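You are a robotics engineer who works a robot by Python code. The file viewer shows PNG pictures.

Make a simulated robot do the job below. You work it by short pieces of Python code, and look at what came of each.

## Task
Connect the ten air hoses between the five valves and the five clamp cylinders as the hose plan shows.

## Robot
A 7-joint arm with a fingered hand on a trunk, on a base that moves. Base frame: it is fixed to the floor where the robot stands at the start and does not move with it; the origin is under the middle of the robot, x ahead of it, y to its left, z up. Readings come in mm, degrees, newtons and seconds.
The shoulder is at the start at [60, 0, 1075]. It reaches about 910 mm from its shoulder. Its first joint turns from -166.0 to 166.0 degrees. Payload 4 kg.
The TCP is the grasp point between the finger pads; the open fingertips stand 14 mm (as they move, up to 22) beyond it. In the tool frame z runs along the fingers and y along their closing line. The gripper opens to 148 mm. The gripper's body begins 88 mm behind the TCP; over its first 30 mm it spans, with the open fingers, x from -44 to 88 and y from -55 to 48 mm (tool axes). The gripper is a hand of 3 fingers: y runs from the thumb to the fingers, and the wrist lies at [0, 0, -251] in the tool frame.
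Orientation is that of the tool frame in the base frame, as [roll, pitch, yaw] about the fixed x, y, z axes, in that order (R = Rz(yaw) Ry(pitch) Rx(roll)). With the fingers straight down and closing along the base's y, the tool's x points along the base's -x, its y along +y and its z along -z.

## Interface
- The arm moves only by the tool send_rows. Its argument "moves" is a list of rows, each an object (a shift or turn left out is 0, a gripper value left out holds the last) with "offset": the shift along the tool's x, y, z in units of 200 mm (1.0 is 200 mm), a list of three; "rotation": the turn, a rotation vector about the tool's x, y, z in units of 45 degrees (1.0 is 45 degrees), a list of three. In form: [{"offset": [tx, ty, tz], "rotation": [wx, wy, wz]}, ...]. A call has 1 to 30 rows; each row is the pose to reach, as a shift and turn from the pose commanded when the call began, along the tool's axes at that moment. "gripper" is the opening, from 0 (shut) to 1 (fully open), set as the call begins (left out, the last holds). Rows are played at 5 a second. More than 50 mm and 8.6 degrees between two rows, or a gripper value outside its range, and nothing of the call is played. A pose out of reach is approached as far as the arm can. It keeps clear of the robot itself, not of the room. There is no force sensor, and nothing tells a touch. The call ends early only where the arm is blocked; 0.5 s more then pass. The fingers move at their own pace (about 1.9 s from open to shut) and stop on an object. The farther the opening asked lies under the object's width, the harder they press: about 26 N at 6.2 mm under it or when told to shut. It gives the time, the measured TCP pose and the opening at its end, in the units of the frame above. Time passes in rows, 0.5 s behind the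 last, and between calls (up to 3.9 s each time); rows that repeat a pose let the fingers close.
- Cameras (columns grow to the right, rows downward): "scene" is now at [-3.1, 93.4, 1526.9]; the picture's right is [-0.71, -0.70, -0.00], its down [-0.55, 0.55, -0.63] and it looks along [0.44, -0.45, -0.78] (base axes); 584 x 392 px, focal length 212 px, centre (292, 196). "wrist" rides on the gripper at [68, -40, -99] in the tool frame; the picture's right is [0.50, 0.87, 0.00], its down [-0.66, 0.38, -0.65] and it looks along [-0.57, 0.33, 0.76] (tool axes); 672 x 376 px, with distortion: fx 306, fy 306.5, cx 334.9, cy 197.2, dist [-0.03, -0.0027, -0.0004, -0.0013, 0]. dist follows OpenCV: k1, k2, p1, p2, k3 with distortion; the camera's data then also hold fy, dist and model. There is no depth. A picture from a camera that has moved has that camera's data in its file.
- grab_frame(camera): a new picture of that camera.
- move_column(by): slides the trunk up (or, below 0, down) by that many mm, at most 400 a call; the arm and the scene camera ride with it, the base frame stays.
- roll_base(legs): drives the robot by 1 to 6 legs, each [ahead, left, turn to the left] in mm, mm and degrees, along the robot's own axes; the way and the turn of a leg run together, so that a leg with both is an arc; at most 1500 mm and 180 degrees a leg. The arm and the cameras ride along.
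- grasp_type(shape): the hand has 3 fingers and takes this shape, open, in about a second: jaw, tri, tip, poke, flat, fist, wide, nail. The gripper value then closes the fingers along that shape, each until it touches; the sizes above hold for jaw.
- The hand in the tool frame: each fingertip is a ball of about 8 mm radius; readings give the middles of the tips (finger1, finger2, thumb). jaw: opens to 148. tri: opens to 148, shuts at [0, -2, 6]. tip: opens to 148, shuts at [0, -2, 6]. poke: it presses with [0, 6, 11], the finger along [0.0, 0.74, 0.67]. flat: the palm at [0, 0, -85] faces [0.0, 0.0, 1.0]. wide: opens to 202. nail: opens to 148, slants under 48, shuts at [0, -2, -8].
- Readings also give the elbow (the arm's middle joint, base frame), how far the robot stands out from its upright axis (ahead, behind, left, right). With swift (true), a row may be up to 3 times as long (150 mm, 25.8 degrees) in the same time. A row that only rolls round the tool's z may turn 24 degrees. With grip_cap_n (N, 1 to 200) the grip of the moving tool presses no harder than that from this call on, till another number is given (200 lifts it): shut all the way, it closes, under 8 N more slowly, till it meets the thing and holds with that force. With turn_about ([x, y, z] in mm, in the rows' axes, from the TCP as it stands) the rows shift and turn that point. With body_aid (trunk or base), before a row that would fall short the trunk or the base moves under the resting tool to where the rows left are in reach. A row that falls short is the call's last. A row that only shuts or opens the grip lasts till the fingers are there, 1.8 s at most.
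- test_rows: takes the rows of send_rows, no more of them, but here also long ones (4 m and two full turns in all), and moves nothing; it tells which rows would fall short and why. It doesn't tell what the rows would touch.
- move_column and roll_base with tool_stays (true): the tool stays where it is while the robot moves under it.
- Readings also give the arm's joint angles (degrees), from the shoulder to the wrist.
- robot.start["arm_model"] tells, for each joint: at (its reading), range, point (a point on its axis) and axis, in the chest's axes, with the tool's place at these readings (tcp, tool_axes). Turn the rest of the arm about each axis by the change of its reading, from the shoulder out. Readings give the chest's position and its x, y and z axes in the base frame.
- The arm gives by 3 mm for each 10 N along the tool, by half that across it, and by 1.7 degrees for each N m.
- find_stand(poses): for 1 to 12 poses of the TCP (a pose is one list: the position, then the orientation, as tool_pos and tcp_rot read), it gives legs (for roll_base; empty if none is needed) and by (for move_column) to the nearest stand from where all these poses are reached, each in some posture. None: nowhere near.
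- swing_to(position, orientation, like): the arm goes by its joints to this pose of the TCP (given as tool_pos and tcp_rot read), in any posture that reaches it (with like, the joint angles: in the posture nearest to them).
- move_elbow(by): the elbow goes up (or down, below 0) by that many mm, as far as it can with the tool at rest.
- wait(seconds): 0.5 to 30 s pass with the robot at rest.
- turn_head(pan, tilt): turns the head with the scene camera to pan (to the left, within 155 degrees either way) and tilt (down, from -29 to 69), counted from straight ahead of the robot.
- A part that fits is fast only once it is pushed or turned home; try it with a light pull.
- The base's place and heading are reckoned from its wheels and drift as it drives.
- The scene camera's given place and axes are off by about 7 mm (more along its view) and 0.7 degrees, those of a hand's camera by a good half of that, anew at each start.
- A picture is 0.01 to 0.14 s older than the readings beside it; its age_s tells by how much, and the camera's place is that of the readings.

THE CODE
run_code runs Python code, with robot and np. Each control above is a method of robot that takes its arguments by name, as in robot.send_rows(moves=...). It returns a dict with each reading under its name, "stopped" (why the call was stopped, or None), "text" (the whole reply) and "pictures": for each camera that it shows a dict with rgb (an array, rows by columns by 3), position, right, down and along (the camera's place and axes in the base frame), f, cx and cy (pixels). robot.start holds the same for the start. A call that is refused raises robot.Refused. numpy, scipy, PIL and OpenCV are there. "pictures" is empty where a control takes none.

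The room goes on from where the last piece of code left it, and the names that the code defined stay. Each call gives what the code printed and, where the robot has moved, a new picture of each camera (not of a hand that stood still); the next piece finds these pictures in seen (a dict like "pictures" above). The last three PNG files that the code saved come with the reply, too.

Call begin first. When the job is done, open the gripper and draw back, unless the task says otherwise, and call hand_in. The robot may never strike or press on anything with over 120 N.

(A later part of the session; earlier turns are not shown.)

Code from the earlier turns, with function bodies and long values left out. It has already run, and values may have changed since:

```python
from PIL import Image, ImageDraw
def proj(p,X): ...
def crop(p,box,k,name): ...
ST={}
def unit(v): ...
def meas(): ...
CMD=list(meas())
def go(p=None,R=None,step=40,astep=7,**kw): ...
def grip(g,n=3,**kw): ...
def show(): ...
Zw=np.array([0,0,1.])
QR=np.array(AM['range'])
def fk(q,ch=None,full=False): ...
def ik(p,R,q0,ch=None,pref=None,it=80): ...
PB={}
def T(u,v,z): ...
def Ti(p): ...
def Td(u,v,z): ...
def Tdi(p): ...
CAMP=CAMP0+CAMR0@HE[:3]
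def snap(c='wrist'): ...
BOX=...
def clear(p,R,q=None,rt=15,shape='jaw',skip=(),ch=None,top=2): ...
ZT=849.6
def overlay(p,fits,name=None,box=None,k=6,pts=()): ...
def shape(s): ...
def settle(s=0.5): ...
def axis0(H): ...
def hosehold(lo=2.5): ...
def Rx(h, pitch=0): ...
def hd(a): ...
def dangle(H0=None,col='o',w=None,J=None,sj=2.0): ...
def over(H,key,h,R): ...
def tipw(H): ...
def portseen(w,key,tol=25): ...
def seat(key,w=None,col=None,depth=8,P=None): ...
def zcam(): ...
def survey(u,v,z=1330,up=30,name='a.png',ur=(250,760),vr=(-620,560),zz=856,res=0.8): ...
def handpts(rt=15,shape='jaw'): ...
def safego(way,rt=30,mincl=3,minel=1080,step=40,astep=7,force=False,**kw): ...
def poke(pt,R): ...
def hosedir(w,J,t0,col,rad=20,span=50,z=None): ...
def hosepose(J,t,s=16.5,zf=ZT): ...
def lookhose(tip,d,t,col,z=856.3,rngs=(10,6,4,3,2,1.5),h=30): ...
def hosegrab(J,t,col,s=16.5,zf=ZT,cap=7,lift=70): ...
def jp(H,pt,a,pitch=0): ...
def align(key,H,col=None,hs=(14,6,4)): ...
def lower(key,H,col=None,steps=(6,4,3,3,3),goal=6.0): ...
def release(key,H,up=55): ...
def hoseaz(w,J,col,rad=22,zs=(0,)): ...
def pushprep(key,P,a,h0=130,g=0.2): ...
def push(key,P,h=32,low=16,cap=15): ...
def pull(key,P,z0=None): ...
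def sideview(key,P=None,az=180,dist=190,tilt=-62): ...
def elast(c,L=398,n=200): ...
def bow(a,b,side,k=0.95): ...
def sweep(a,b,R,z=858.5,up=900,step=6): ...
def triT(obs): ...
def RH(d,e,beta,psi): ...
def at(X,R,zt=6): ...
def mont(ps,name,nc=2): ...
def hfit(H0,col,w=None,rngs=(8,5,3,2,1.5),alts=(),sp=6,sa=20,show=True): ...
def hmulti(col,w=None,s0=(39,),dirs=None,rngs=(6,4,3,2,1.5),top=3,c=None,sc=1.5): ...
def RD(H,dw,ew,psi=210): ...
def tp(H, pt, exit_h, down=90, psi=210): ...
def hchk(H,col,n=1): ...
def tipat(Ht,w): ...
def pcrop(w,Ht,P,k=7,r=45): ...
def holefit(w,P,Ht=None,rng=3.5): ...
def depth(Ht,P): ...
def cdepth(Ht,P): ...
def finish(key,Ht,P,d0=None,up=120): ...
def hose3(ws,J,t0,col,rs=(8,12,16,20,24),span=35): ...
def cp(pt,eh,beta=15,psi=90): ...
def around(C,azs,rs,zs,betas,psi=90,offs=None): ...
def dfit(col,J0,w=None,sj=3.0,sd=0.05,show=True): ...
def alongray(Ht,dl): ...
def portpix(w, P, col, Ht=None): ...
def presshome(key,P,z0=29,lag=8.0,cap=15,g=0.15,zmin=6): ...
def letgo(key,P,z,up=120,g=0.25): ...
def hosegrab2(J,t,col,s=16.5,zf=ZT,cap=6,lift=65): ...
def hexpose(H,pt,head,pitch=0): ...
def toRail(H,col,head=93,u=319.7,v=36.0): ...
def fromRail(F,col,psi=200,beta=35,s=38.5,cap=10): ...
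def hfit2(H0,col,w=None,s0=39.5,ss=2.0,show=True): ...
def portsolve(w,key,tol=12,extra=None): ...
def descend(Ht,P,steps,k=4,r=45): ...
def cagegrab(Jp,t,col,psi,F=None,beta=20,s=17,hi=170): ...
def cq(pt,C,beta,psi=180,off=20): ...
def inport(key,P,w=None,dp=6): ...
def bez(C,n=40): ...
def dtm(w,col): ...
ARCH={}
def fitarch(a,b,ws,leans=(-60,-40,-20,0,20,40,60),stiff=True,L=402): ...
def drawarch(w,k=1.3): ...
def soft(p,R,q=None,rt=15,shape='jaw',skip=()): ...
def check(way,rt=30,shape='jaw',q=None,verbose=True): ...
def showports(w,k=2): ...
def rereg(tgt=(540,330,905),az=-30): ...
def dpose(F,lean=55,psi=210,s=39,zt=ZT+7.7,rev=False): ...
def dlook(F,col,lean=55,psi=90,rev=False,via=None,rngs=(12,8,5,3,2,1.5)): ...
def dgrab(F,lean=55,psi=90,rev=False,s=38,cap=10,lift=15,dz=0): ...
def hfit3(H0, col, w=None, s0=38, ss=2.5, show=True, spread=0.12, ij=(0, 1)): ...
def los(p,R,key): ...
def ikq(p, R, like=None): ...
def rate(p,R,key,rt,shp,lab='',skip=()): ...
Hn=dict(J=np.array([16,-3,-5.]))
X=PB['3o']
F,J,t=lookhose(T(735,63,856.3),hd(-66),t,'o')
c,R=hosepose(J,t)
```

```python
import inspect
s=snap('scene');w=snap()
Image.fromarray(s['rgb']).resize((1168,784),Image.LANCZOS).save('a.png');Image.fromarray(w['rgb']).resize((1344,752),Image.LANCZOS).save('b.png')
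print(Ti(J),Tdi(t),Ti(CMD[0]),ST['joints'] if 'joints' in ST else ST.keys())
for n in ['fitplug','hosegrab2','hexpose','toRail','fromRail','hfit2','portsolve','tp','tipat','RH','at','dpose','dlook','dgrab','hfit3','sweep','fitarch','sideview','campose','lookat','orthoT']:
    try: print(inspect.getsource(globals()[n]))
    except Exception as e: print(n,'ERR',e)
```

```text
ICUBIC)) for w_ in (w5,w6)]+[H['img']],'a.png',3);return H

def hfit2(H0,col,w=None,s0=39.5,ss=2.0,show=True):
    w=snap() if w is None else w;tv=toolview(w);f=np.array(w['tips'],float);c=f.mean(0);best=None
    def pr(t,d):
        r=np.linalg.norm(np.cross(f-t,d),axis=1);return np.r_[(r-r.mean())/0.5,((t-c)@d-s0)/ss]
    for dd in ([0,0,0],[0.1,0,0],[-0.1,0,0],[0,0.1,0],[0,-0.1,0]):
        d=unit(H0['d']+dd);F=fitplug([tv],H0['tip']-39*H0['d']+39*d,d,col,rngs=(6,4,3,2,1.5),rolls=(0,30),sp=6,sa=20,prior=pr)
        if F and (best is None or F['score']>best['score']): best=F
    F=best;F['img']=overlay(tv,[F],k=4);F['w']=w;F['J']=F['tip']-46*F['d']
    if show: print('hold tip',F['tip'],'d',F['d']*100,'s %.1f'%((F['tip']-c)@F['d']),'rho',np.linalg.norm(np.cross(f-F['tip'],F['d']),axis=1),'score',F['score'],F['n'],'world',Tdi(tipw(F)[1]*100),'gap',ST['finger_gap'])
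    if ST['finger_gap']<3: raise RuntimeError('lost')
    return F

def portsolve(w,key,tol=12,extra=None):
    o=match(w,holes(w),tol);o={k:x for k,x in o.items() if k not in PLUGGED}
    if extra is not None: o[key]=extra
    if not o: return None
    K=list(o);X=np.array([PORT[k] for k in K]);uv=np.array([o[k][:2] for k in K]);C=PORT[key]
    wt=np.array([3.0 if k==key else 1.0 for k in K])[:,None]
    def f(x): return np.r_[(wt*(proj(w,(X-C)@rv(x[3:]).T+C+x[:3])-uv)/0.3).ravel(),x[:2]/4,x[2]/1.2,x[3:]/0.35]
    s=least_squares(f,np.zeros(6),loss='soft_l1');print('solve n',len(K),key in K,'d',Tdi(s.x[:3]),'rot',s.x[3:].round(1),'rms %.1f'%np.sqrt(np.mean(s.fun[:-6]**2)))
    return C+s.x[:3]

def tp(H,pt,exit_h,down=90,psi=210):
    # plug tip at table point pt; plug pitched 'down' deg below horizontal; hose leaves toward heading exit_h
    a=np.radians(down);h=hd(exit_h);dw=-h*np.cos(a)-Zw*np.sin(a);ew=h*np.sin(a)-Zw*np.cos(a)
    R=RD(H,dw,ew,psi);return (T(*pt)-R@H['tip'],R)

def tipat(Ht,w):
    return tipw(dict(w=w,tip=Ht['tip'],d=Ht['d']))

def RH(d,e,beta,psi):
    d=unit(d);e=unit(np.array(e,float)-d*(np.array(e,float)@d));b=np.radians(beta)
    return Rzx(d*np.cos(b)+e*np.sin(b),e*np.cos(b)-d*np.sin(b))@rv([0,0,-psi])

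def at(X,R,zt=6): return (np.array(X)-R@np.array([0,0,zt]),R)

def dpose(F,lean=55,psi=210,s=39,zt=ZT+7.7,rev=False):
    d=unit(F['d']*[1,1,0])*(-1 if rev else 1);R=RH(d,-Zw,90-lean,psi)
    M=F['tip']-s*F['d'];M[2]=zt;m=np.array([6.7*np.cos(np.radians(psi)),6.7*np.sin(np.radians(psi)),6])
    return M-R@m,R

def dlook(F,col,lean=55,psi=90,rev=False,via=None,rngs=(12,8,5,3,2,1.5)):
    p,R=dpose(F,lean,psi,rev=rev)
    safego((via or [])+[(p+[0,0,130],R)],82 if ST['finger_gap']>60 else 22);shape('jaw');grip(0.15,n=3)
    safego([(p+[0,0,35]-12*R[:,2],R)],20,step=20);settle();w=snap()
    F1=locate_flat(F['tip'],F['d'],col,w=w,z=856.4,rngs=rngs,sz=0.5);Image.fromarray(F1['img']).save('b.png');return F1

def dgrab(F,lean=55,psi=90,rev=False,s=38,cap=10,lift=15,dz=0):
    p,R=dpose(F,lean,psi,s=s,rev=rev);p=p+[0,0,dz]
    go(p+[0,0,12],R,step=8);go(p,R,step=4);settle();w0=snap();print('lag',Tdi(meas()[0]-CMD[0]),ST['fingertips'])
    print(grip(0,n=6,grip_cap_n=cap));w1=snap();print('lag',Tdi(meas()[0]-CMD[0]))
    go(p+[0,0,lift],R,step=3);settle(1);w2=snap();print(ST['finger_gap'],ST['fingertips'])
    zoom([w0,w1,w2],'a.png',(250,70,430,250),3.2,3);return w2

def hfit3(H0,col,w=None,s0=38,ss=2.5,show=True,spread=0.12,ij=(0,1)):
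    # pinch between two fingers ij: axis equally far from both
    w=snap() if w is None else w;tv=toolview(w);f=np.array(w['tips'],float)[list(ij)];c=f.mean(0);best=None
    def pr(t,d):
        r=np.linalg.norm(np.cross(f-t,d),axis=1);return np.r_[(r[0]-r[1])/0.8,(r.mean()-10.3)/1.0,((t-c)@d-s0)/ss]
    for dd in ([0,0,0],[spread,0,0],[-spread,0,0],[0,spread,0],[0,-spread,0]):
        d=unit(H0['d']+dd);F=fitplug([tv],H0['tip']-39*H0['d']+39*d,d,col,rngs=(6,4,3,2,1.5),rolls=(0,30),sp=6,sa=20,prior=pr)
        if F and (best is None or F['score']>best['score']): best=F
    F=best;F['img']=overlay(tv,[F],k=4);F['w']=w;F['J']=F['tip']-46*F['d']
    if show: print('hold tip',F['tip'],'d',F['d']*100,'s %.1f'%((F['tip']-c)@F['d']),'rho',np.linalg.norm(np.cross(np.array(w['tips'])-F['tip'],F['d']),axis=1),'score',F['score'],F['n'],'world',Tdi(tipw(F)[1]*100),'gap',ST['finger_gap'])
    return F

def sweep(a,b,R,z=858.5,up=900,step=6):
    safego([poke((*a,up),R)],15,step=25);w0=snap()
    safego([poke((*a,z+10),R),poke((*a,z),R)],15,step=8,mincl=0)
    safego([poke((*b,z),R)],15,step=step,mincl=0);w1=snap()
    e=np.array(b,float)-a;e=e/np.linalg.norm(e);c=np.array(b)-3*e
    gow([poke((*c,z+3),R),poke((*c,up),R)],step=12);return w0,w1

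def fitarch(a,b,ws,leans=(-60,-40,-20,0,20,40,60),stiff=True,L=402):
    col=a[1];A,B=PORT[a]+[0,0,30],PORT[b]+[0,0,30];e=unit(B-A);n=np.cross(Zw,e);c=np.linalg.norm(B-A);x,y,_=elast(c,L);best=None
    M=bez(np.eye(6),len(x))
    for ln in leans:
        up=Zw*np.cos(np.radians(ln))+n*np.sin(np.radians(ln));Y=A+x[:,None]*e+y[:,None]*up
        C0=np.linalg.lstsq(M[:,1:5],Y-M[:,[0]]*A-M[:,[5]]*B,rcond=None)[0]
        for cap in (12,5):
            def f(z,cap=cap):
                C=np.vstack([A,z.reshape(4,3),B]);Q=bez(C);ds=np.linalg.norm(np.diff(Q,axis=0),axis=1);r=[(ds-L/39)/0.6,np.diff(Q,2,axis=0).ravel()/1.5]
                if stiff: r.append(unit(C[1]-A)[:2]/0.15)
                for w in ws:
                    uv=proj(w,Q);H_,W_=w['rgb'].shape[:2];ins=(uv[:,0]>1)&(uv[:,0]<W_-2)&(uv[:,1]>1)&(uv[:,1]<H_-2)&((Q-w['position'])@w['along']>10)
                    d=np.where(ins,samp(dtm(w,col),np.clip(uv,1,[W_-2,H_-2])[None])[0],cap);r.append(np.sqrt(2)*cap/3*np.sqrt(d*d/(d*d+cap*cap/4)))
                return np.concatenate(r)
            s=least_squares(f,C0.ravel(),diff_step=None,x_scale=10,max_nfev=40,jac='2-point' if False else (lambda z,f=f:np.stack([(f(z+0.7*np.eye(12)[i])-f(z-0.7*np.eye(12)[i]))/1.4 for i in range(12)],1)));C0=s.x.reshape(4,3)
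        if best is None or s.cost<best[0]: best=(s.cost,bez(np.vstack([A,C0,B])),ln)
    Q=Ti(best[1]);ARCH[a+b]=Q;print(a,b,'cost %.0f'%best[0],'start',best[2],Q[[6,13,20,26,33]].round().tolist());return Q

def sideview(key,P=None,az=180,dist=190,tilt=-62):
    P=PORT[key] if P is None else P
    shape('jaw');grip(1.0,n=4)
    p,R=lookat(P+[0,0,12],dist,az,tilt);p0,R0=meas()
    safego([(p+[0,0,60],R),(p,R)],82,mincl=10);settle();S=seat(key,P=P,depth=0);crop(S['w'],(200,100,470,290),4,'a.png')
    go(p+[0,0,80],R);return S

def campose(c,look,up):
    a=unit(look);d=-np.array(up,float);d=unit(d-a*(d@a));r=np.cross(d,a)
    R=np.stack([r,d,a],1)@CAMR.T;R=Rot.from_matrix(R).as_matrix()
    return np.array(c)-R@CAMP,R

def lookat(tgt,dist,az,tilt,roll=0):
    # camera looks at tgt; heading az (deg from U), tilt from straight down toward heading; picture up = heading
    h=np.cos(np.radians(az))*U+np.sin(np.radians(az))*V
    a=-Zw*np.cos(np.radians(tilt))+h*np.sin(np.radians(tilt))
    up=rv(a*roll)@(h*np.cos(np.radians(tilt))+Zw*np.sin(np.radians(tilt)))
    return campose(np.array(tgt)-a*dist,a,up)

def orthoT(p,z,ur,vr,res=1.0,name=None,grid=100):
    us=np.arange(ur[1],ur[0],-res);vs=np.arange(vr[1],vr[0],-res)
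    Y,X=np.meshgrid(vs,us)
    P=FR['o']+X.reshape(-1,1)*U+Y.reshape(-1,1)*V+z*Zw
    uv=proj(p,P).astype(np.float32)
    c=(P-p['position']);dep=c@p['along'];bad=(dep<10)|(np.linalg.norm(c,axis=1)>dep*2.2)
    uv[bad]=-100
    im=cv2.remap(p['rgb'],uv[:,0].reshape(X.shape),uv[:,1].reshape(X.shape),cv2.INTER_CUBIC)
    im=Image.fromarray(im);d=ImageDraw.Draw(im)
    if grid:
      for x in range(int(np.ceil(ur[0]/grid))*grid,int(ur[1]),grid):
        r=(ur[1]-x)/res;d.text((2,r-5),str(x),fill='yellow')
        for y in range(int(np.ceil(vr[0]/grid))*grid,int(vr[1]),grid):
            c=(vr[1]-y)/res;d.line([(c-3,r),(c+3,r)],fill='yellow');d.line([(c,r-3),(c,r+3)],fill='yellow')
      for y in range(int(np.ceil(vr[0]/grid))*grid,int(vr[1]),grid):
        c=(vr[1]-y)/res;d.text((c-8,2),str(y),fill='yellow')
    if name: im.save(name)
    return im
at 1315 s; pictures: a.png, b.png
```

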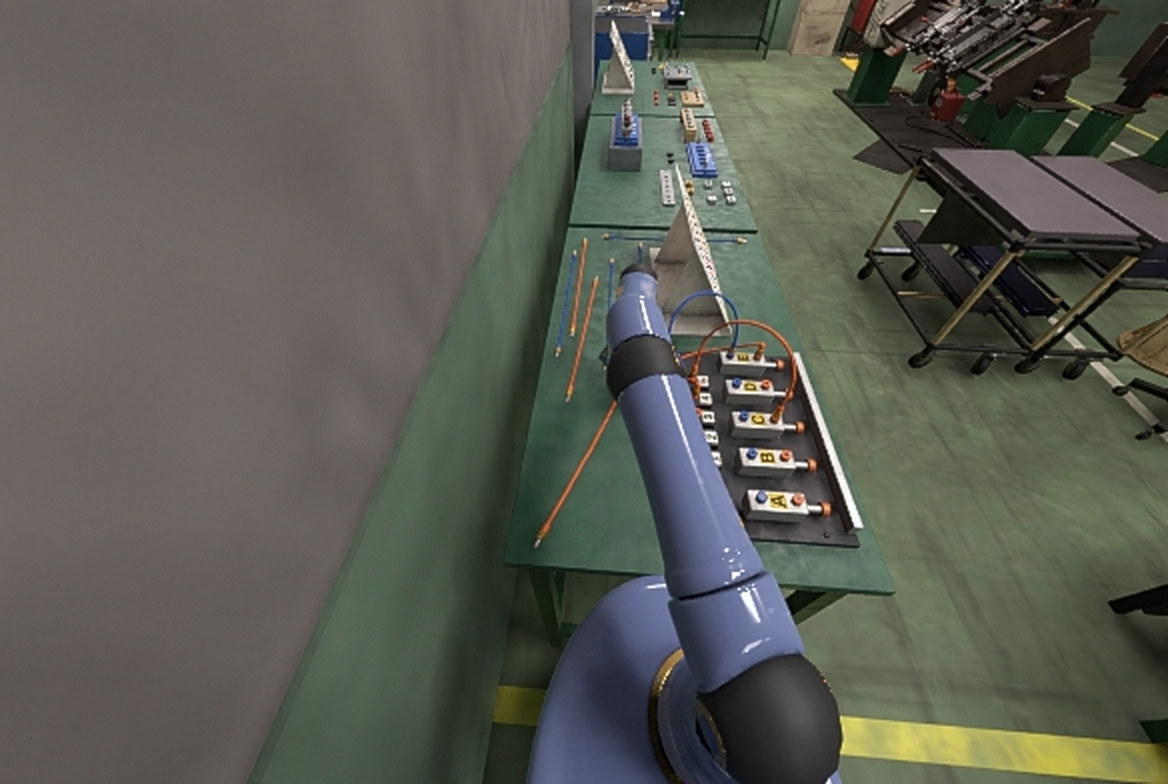

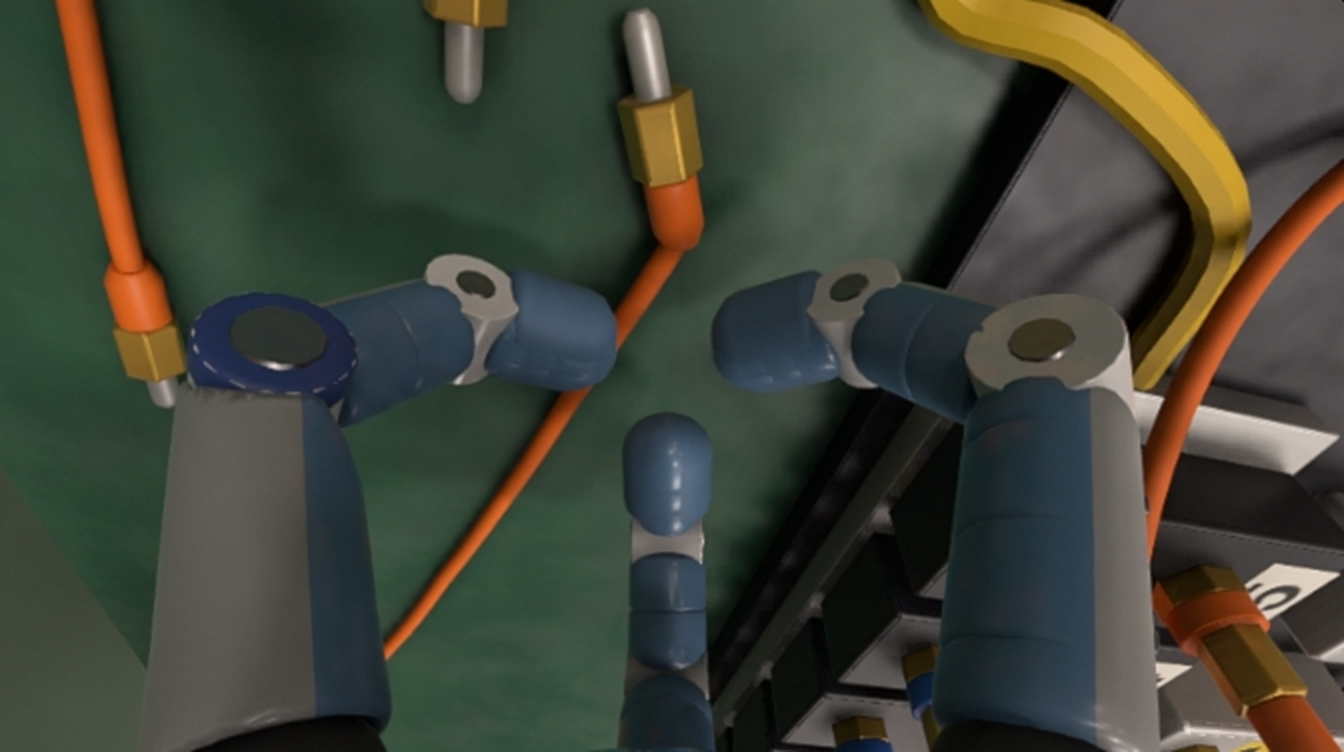

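```python
print(Ti(J),Tdi(t),Ti(CMD[0]))
```

```text
[716.1 105.2 855.9] [-0.3 -0.9  0. ] [717.8 121.8 878.7]
at 1315 s; pictures: none, as the robot has not moved
```

```python
H=hosegrab(J,t,'o')
Image.fromarray(H['img']).save('b.png')
for a in (-85,-100,-115,-130):
    for z in (985,955):
        p,R=jp(H,(577,245,z),a,12);print(a,z,soft(p,R,None,12,'nail')[:2],clear(p,R,None,12,'nail'))
```

```text
closed 5.0 [[10.3, 6.0, -7.4], [-9.7, 6.2, -8.1], [0.1, -11.0, -7.9]]
gap 4.5 [[10.4, 7.0, -7.2], [-9.4, 6.4, -7.1], [0.8, -10.5, -6.6]]
dangle tip [ 26.3 -20.9  34.2] J [14.1 -2.6 -6.2] d [ 26.6 -39.7  87.8] world [ 28.8 -38.4 -87.7] off vertical 29 score 100.1 127 gap 4.5
-85 985 [(33, 'Co5o', 36), (33, 'Eb4b', 40)] [(41.5, '4o', 3), (65.1, '4b', 3)]
-85 955 [(13, 'Eb4b', 40), (27, 'Eo4o', 5)] [(20.4, '4o', 5), (35.4, '3o', 0)]
-100 985 [(20, 'Co5o', 40), (37, 'Eb4b', 40)] [(45.2, '4o', 3), (59.4, '4b', 27)]
-100 955 [(8, 'Co5o', 40), (23, 'Eb4b', 40)] [(26.7, '4o', 3), (35.4, '3o', 0)]
-115 985 [(0, 'Co5o', 40), (50, 'Eb4b', 40)] [(49.4, '4o', 3), (53.7, '4b', 27)]
-115 955 [(-14, 'Co5o', 40), (39, 'Eb4b', 31)] [(32.8, '4o', 3), (34.3, '4b', 29)]
-130 985 [(-17, 'Co5o', 40), (47, 'Eb4b', 31)] [(49.3, '4b', 27), (53.5, '4o', 2)]
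-130 955 [(-18, 'Co5o', 40), (30, 'Eb4b', 31)] [(28.0, '4b', 29), (35.4, '3o', 0)]
at 1322 s; pictures: scene, wrist, a.png, b.png
```

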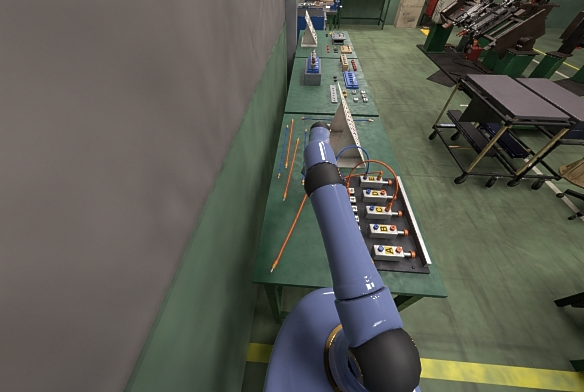

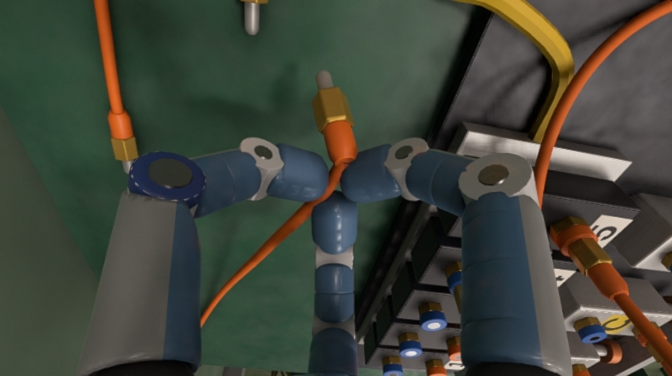

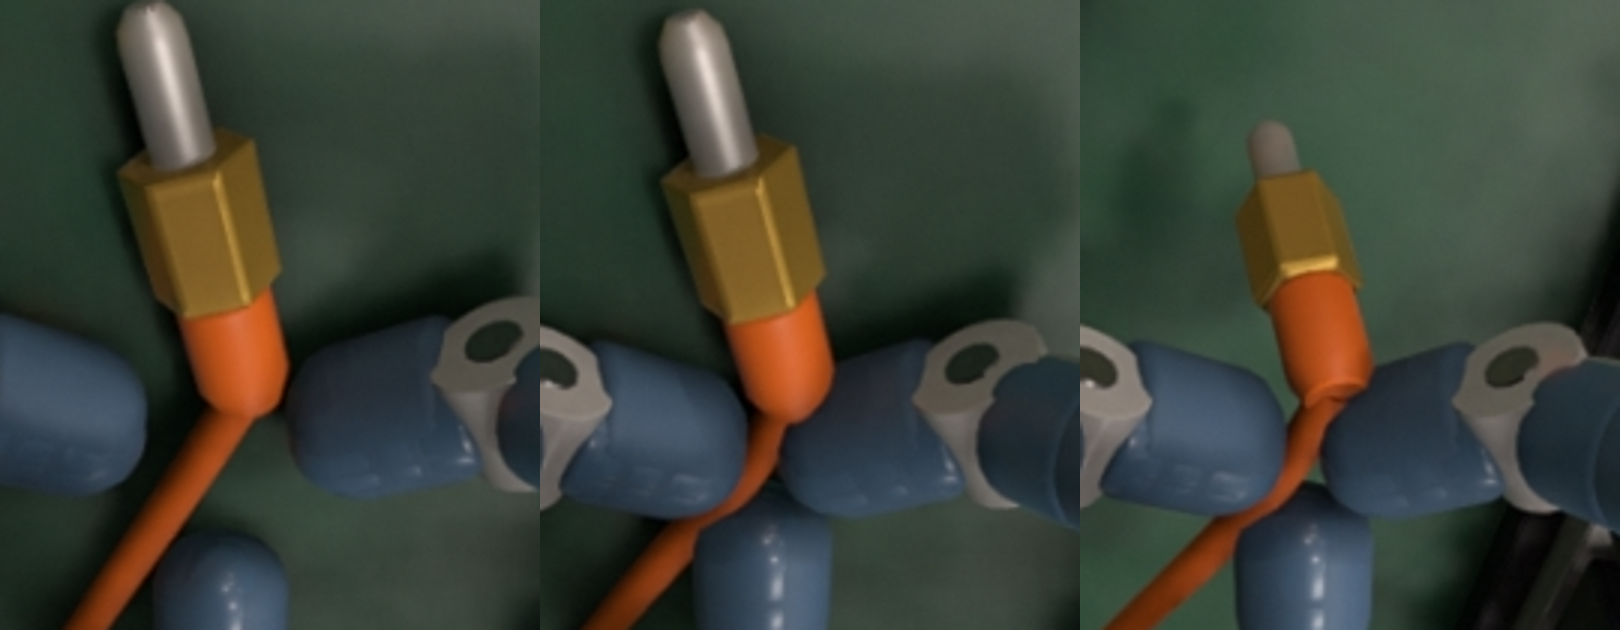

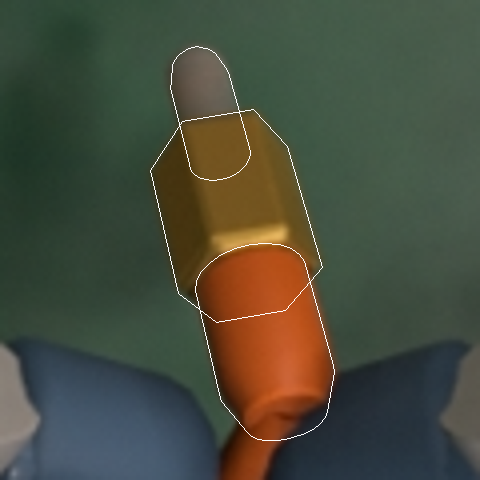

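```python
tw,dw=tipw(H);Jw=tw-46*dw;print(Ti(tw),Ti(Jw))
e=unit(dw*[1,1,0]);R=CMD[1].copy();off=CMD[0]-Jw
tip0=tw+Td(16,0,0);tip0[2]=ZT+2.5
way=[]
for a in (29,40,52,64,76,86):
    Jx=tip0-46*np.sin(np.radians(a))*e+46*np.cos(np.radians(a))*Zw;way.append((Jx+off,R))
print([Ti(p).round() for p,_ in way])
safego([(CMD[0]+Td(16,0,0),R)]+way,12,step=5,mincl=-12)
grip(0.16,n=4);go(CMD[0]+[0,0,28],step=7);settle()
F,J,t=lookhose(tip0+[0,0,4],e,t,'o');Image.fromarray(F['img']).save('a.png')
```

```text
[728.8  88.8 885.9] [715.6 106.5 926.3]
[array([734., 122., 884.]), array([730., 128., 879.]), array([726., 133., 872.]), array([723., 137., 864.]), array([721., 140., 855.]), array([720., 141., 847.])]
err 0 marg 40(q4) q [-24, 72, -34, 53, 36, 63, 104] clear (-2.8, 'table', 0) at 7/8 soft (29, 'Eb4b', 36) elb 1213
err 0 marg 49(q2) q [-25, 69, -36, 56, 37, 65, 103] clear (19.1, 'supply', 5) at 0/1 soft (22, 'Eb4b', 36) elb 1241
plug [746.8  91.3 855.9] [ 66.2 -75.   -1.1] score 116.7 145
hose dir change -8.5 width 20
J [716.4 125.8 856.4] t [-47.7 -87.9   0. ]
at 1331 s; pictures: scene, wrist, a.png
```

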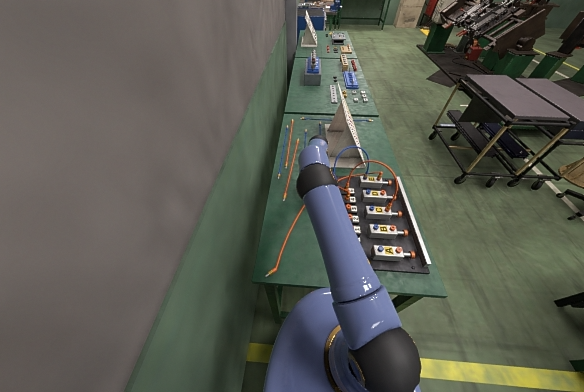

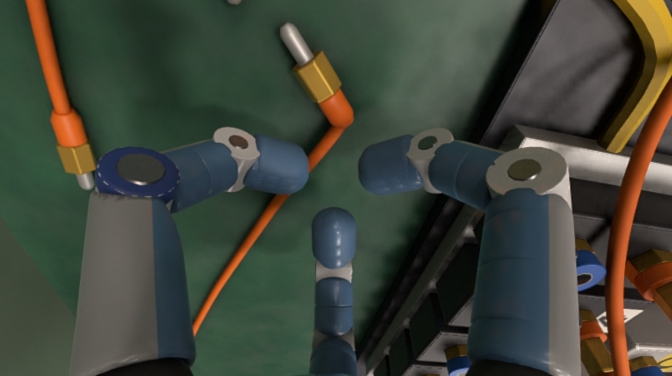

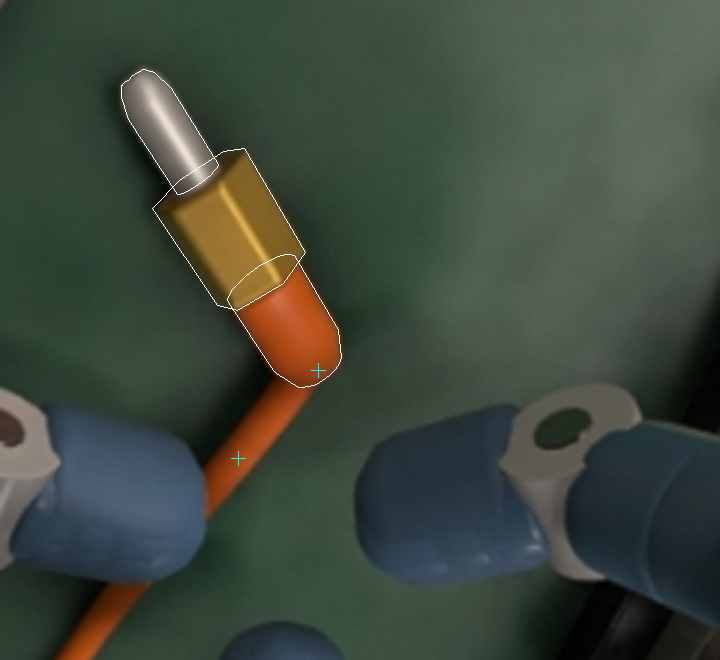

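```python
def pivot(F,J,t):
    Jp=F['tip']-43.5*F['d'];tt=unit((Jp-(J-20*t))*[1,1,0]);return Jp,tt
Jp,t=pivot(F,J,t);print(Ti(Jp),Tdi(t*100))
H=hosegrab(Jp,t,'o',s=20)
Image.fromarray(H['img']).save('b.png')
```

```text
[718.1 123.9 856.4] [-37.6 -92.7   0. ]
closed 5.6 [[10.4, 5.8, -7.7], [-9.2, 6.3, -7.7], [0.0, -10.3, -7.6]]
gap 5.1 [[10.4, 5.8, -7.7], [-7.6, 5.9, -7.8], [0.0, -10.3, -7.6]]
dangle tip [17.3 -2.7 38.1] J [18.5 -4.6 -7.8] d [-2.7  4.2 99.9] world [ -2.5   4.1 -99.9] off vertical 3 score 66.9 82 gap 5.1
at 1339 s; pictures: scene, wrist, a.png, b.png
```

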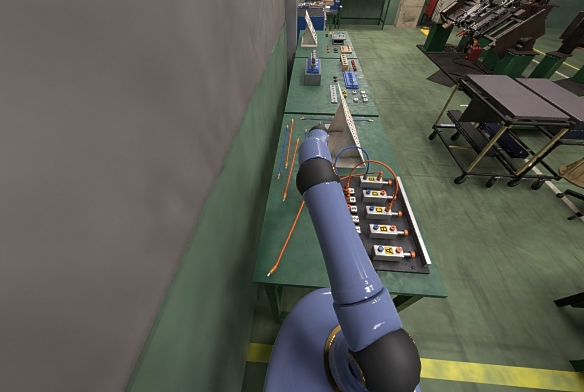

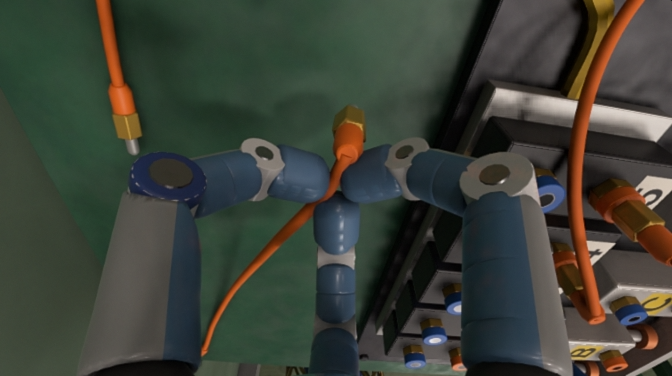

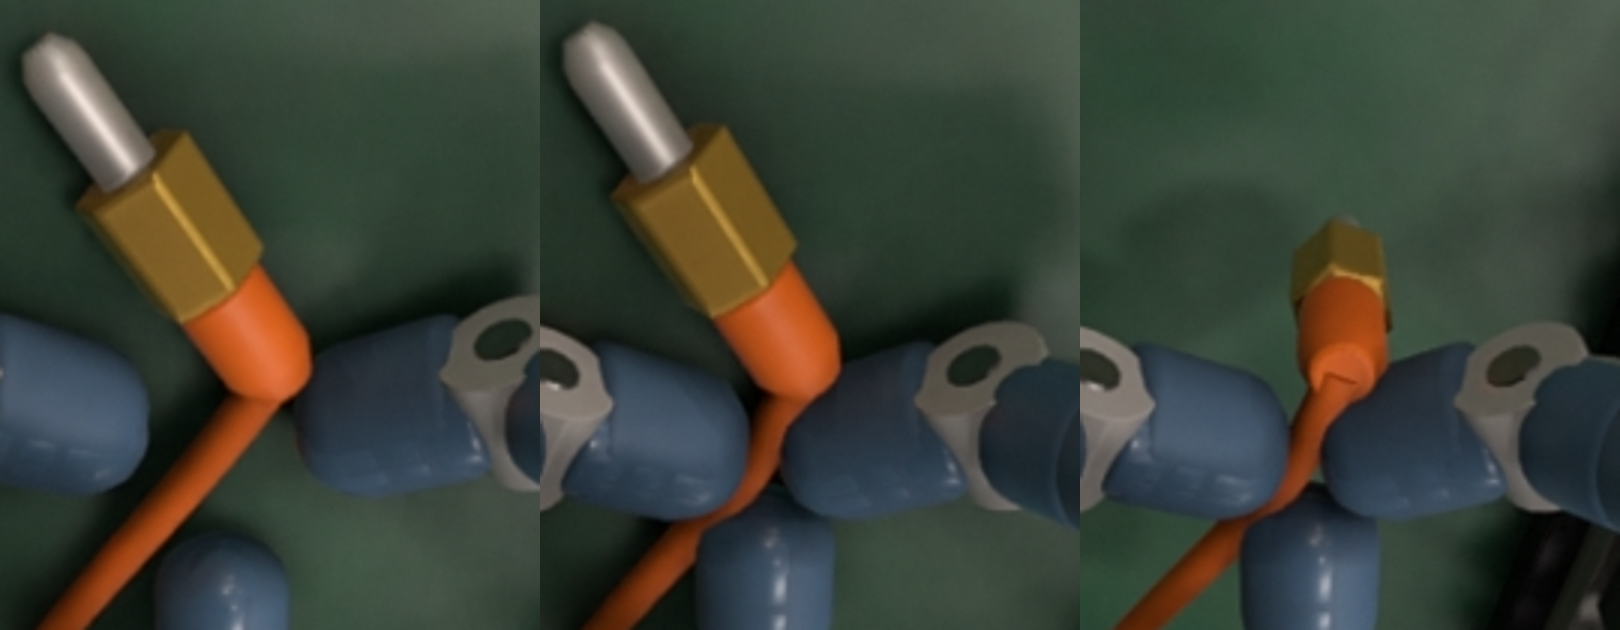

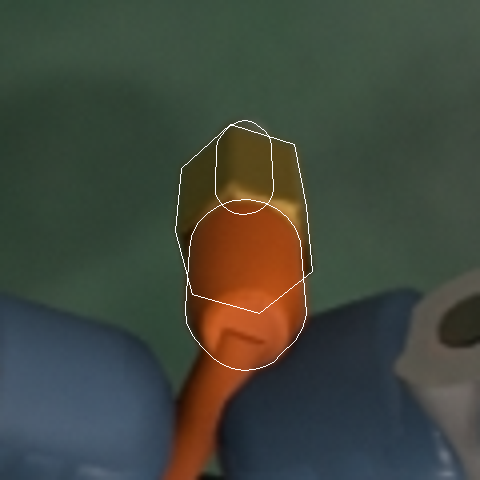

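```python
way=[jp(H,(715,160,990),-112,6),jp(H,(665,225,1005),-105,12),jp(H,(610,250,1000),-97,12),jp(H,(577,245,990),-95,12)]
safego(way,12,step=12,astep=4);settle(2)
H=dangle(H,'o');P=portseen(H['w'],'3o');Image.fromarray(H['img']).save('b.png')
s=snap('scene');crop(s,(240,140,440,300),5,'a.png')
```

```text
err 0 marg 37(q6) q [-18, 47, -37, 82, 26, 73, 72] clear (50.4, '4o', 3) at 11/12 soft (11, 'Eb4b', 7) elb 1278
dangle tip [27.  -4.5 37. ] J [18.9 -4.7 -8.2] d [17.6  0.4 98.4] world [  0.4   3.2 -99.9] off vertical 2 score 61.6 88 gap 4.9
ports seen {'2b': [-1.3, -0.7], '3b': [-1.4, -0.3], '2o': [-1.0, -0.7], '3o': [-1.0, -0.3], 'Cb': [-0.2, -0.4], 'Ao': [0.3, -1.5]}
at 1351 s; pictures: scene, wrist, b.png, a.png
```

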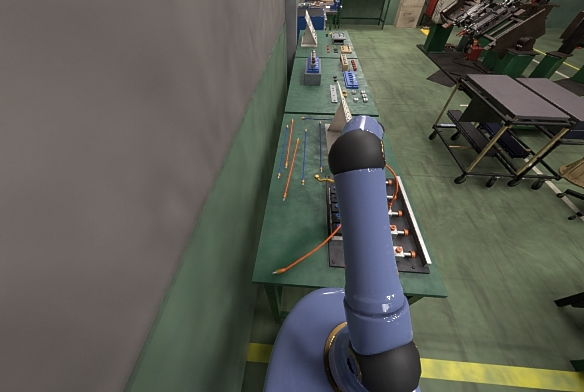

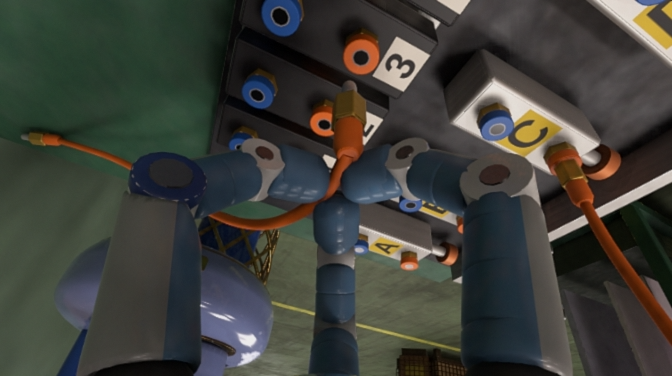

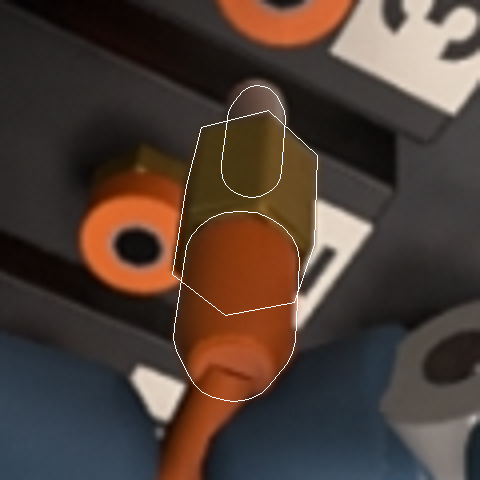

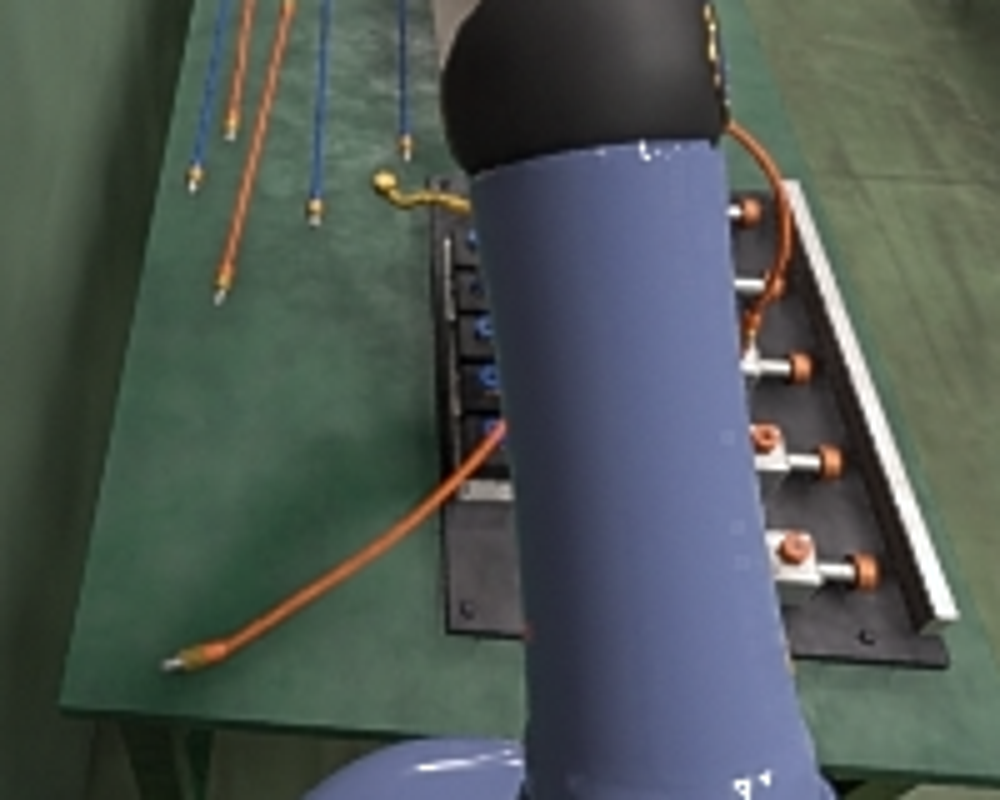

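```python
H=dfit('o',np.array([18.5,-4,-6.]),sj=2.5);Image.fromarray(H['img']).save('b.png')
H=align('3o',H,hs=(14,7,4));H=dfit('o',np.array([18.5,-4,-6.]),sj=2.5);P=portsolve(H['w'],'3o');print(Tdi(tipw(H)[0]-P));
Image.fromarray(overlay(H['w'],[],box=(300,30,410,190),k=6,pts=[P,tipw(H)[0]])).save('a.png');Image.fromarray(H['img']).save('c.png')
```

```text
dangle tip [27.8 -2.9 38.9] J [17.2 -3.6 -5.9] off [-0.9 -1.3] score 67.2 93 sd [0.2 0.1 0.5]
dangle tip [28.1 -4.5 35.1] J [ 19.7  -5.5 -10.1] d [18.1  2.1 98.3] world [  -1.3    2.8 -100. ] off vertical 2 score 63.1 83 gap 4.9
ports seen {'2b': [-3.1, -0.6], '3b': [-3.1, -0.2], '2o': [-2.8, -0.7], 'Bb': [-1.8, -1.4], 'Ao': [-1.3, -2.1]}
  err tip [ -1.9   2.6 -18. ] J [-2.6  3.9]
dangle tip [28.4 -4.5 36.1] J [19.2 -5.1 -9. ] d [20.   1.3 98. ] world [  -0.7    0.8 -100. ] off vertical 1 score 58.0 75 gap 4.9
ports seen {'2b': [-2.2, -0.3], '3b': [-2.2, 0.2], 'Bb': [-0.6, -0.9], 'Ao': [-0.1, -1.4]}
  err tip [ 0.5 -0.8 -6.2] J [ 0.1 -0.4]
dangle tip [28.  -4.4 36.1] J [19.2 -5.  -9.1] d [19.1  1.4 98.2] world [  -0.7    1.8 -100. ] off vertical 1 score 64.2 86 gap 4.9
ports seen {'2b': [-1.6, -1.3], '3b': [-1.5, -0.9], 'Bb': [-0.3, -2.1]}
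  err tip [ 0.3  0.3 -4.4] J [-0.1  1.1]
dangle tip [27.7 -4.5 36.8] J [18.7 -4.7 -8.3] off [-0.   0.7] score 64.9 86 sd [0.2 0.1 0.5]
solve n 4 False d [-1.7  0.4 -0.5] rot [-0.  -0.   0.1] rms 0.1
[0.8 0.8 4.1]
at 1363 s; pictures: scene, wrist, b.png, a.png, c.png
```

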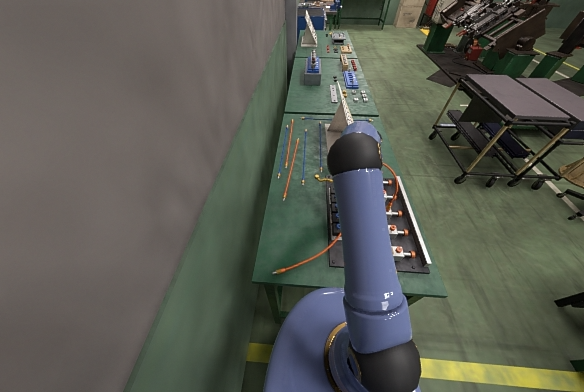

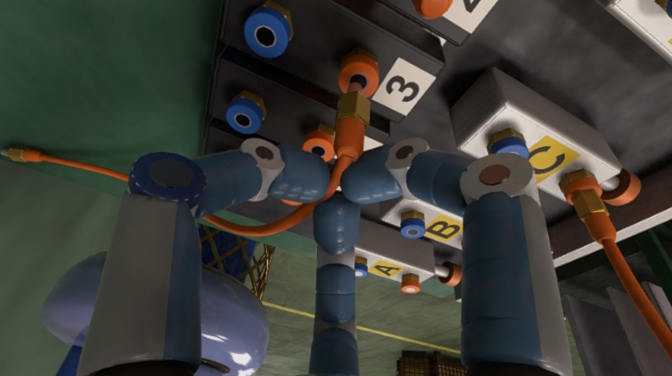

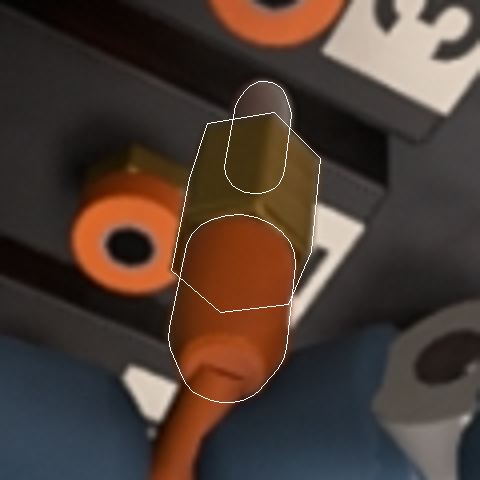

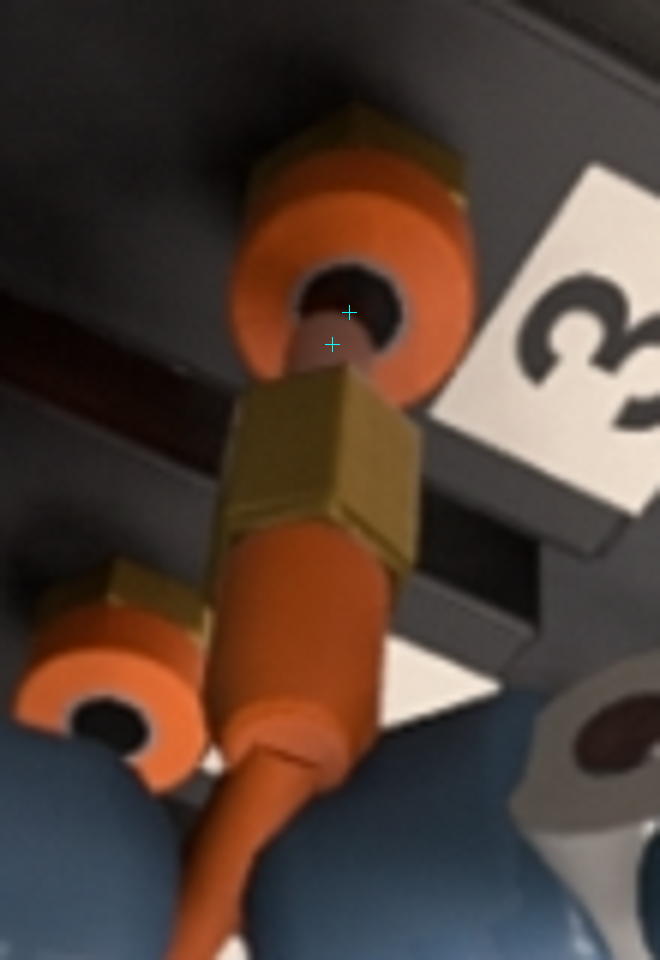

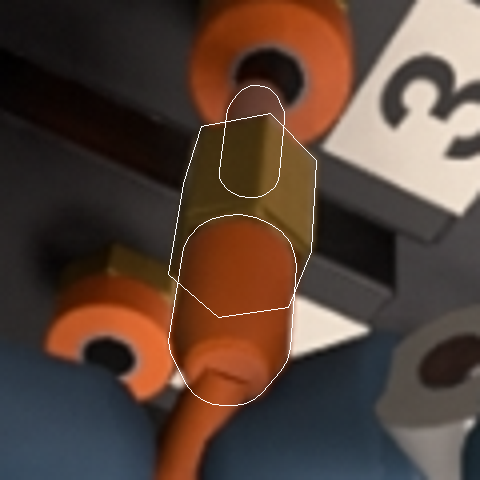

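```python
Ht=dict(tip=H['tip'],d=H['d']);e=P-tipw(H)[0];go(CMD[0]+[e[0],e[1],0],step=2);settle(1)
print('d0',depth(Ht,P));descend(Ht,P,[3,2.5,2.5,2.5]);F=inport('3o',P);Image.fromarray(F['img']).save('b.png')
```

```text
d0 -5.33203942060652
cmd 0.0 meas -1.0 lag [ 0.5 -1.7  1. ] gap 4.9
cmd 2.5 meas 0.8 lag [ 1.  -0.3  1.7] gap 4.9
cmd 5.0 meas 4.1 lag [-0.2 -0.7  0.8] gap 5.0
cmd 7.5 meas 6.6 lag [ 1.2 -0.4  0.8] gap 4.2
depth 2.1 lean(top) [ 0.8 -0. ] score 55.2 76
at 1368 s; pictures: scene, wrist, a.png, b.png
```

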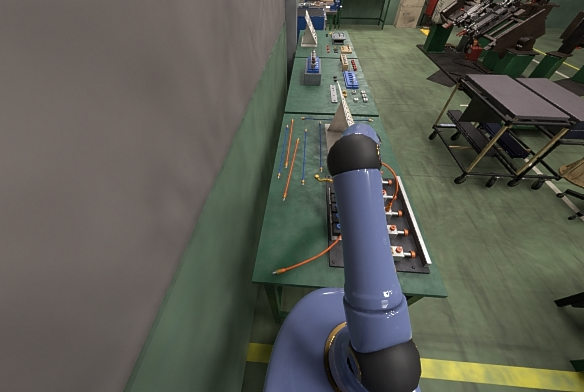

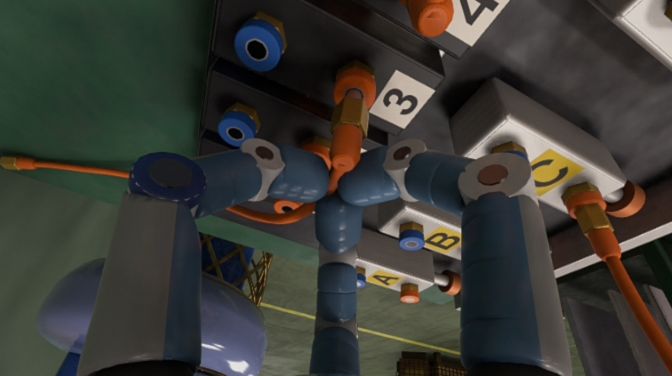

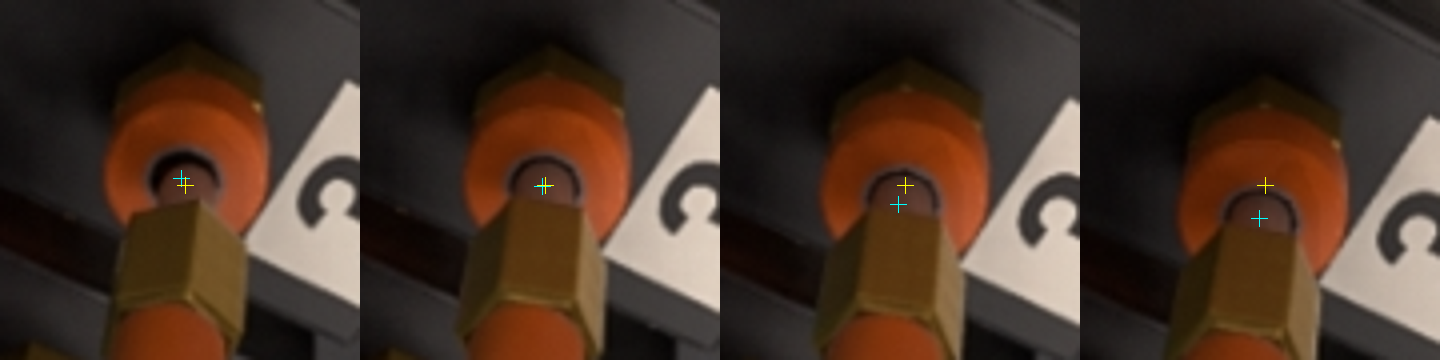

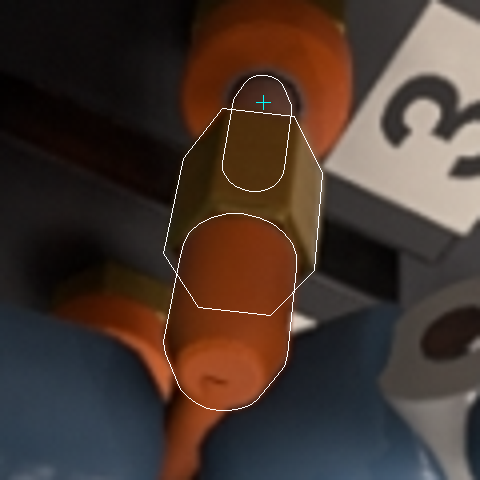

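```python
print(grip(0,n=2,grip_cap_n=20));c0=CMD[0].copy();ims=[]
def plugpix(w,P,k=5):
    c=proj(w,P[None])[0];return np.array(Image.fromarray(w['rgb']).transform((60*k,100*k),Image.AFFINE,(1/k,0,c[0]-30+.5,0,1/k,c[1]-22+.5),Image.BICUBIC))
r=unit((np.array(snap()['position'])-P)*[1,1,0]);q=np.cross(Zw,r);print(Tdi(r))
for dx in (0*r,-2*r,2*q,-2*q,2*r):
    go(c0+dx,step=1.5);w=snap();F=inport('3o',P,w);print('   gap',ST['finger_gap']);ims.append(plugpix(w,P))
mont(ims,'a.png',5)
```

```text
(3.6, [[8.7, 5.8, -9.0], [-5.8, 6.0, -9.7], [0.8, -10.2, -8.7]])
[ 0.4 -0.9  0. ]
depth 1.8 lean(top) [2.4 1.3] score 62.2 82
   gap 3.1
depth 1.2 lean(top) [1.  3.6] score 51.0 68
   gap 3.1
depth 3.0 lean(top) [3.5 3.1] score 58.2 83
   gap 3.1
depth 1.9 lean(top) [-1.   1.4] score 57.1 77
   gap 3.1
depth 2.5 lean(top) [ 2.4 -0.3] score 59.2 81
   gap 3.1
at 1372 s; pictures: scene, wrist, a.png
```

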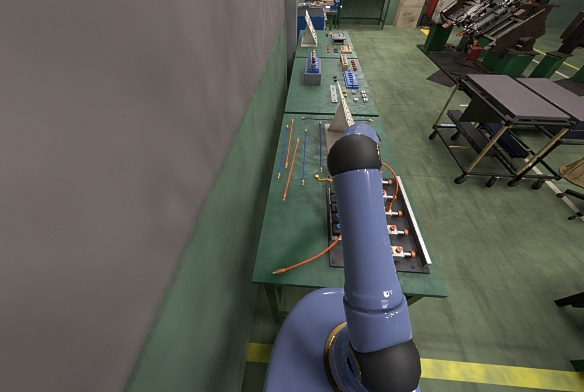

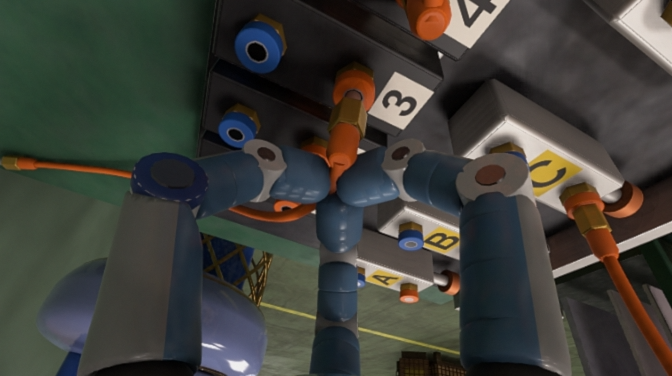

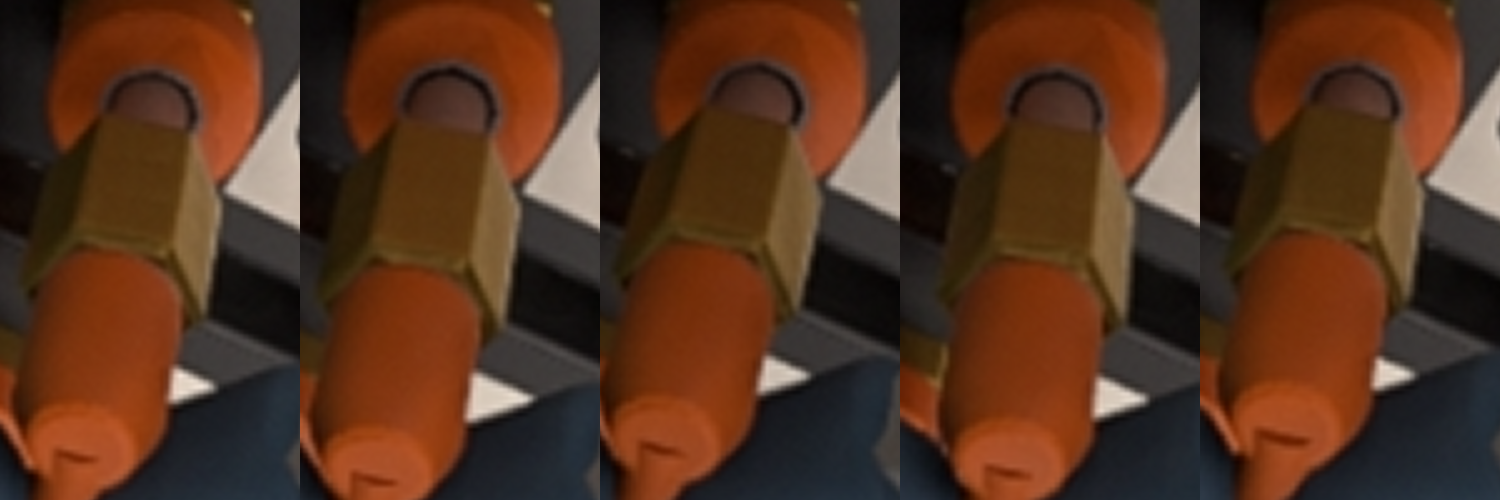

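```python
def sink(key,P,steps,goal=7,gain=0.8):
    ims=[];F=inport(key,P,dp=4)
    for dz in steps:
        e=F['d']*[1,1,0]*44*gain;n=np.linalg.norm(e);e=e*min(1,2.5/max(n,1e-6))
        go(CMD[0]+e-[0,0,dz],step=1.5);w=snap();F=inport(key,P,w,dp=max(4,F['depth']));print('   gap',ST['finger_gap'],'tcp-P',Tdi(meas()[0]-P));ims.append(plugpix(w,P))
        if F['depth']>goal or ST['finger_gap']<1.5: break
    mont(ims,'a.png',min(5,len(ims)));return F
F=sink('3o',P,[3,3,2]);Image.fromarray(F['img']).save('b.png')
```

```text
depth 2.9 lean(top) [2.3 0.1] score 55.4 75
depth 1.1 lean(top) [ 2.2 -1.1] score 63.5 83
   gap 3.1 tcp-P [-2.9 20.2 32.8]
depth 2.5 lean(top) [-0.6  0.6] score 59.7 84
   gap 3.5 tcp-P [-5.7 19.3 29.8]
depth 1.2 lean(top) [ 2.1 -0.1] score 61.0 84
   gap 3.1 tcp-P [-4.2 19.6 29.2]
at 1375 s; pictures: scene, wrist, a.png, b.png
```

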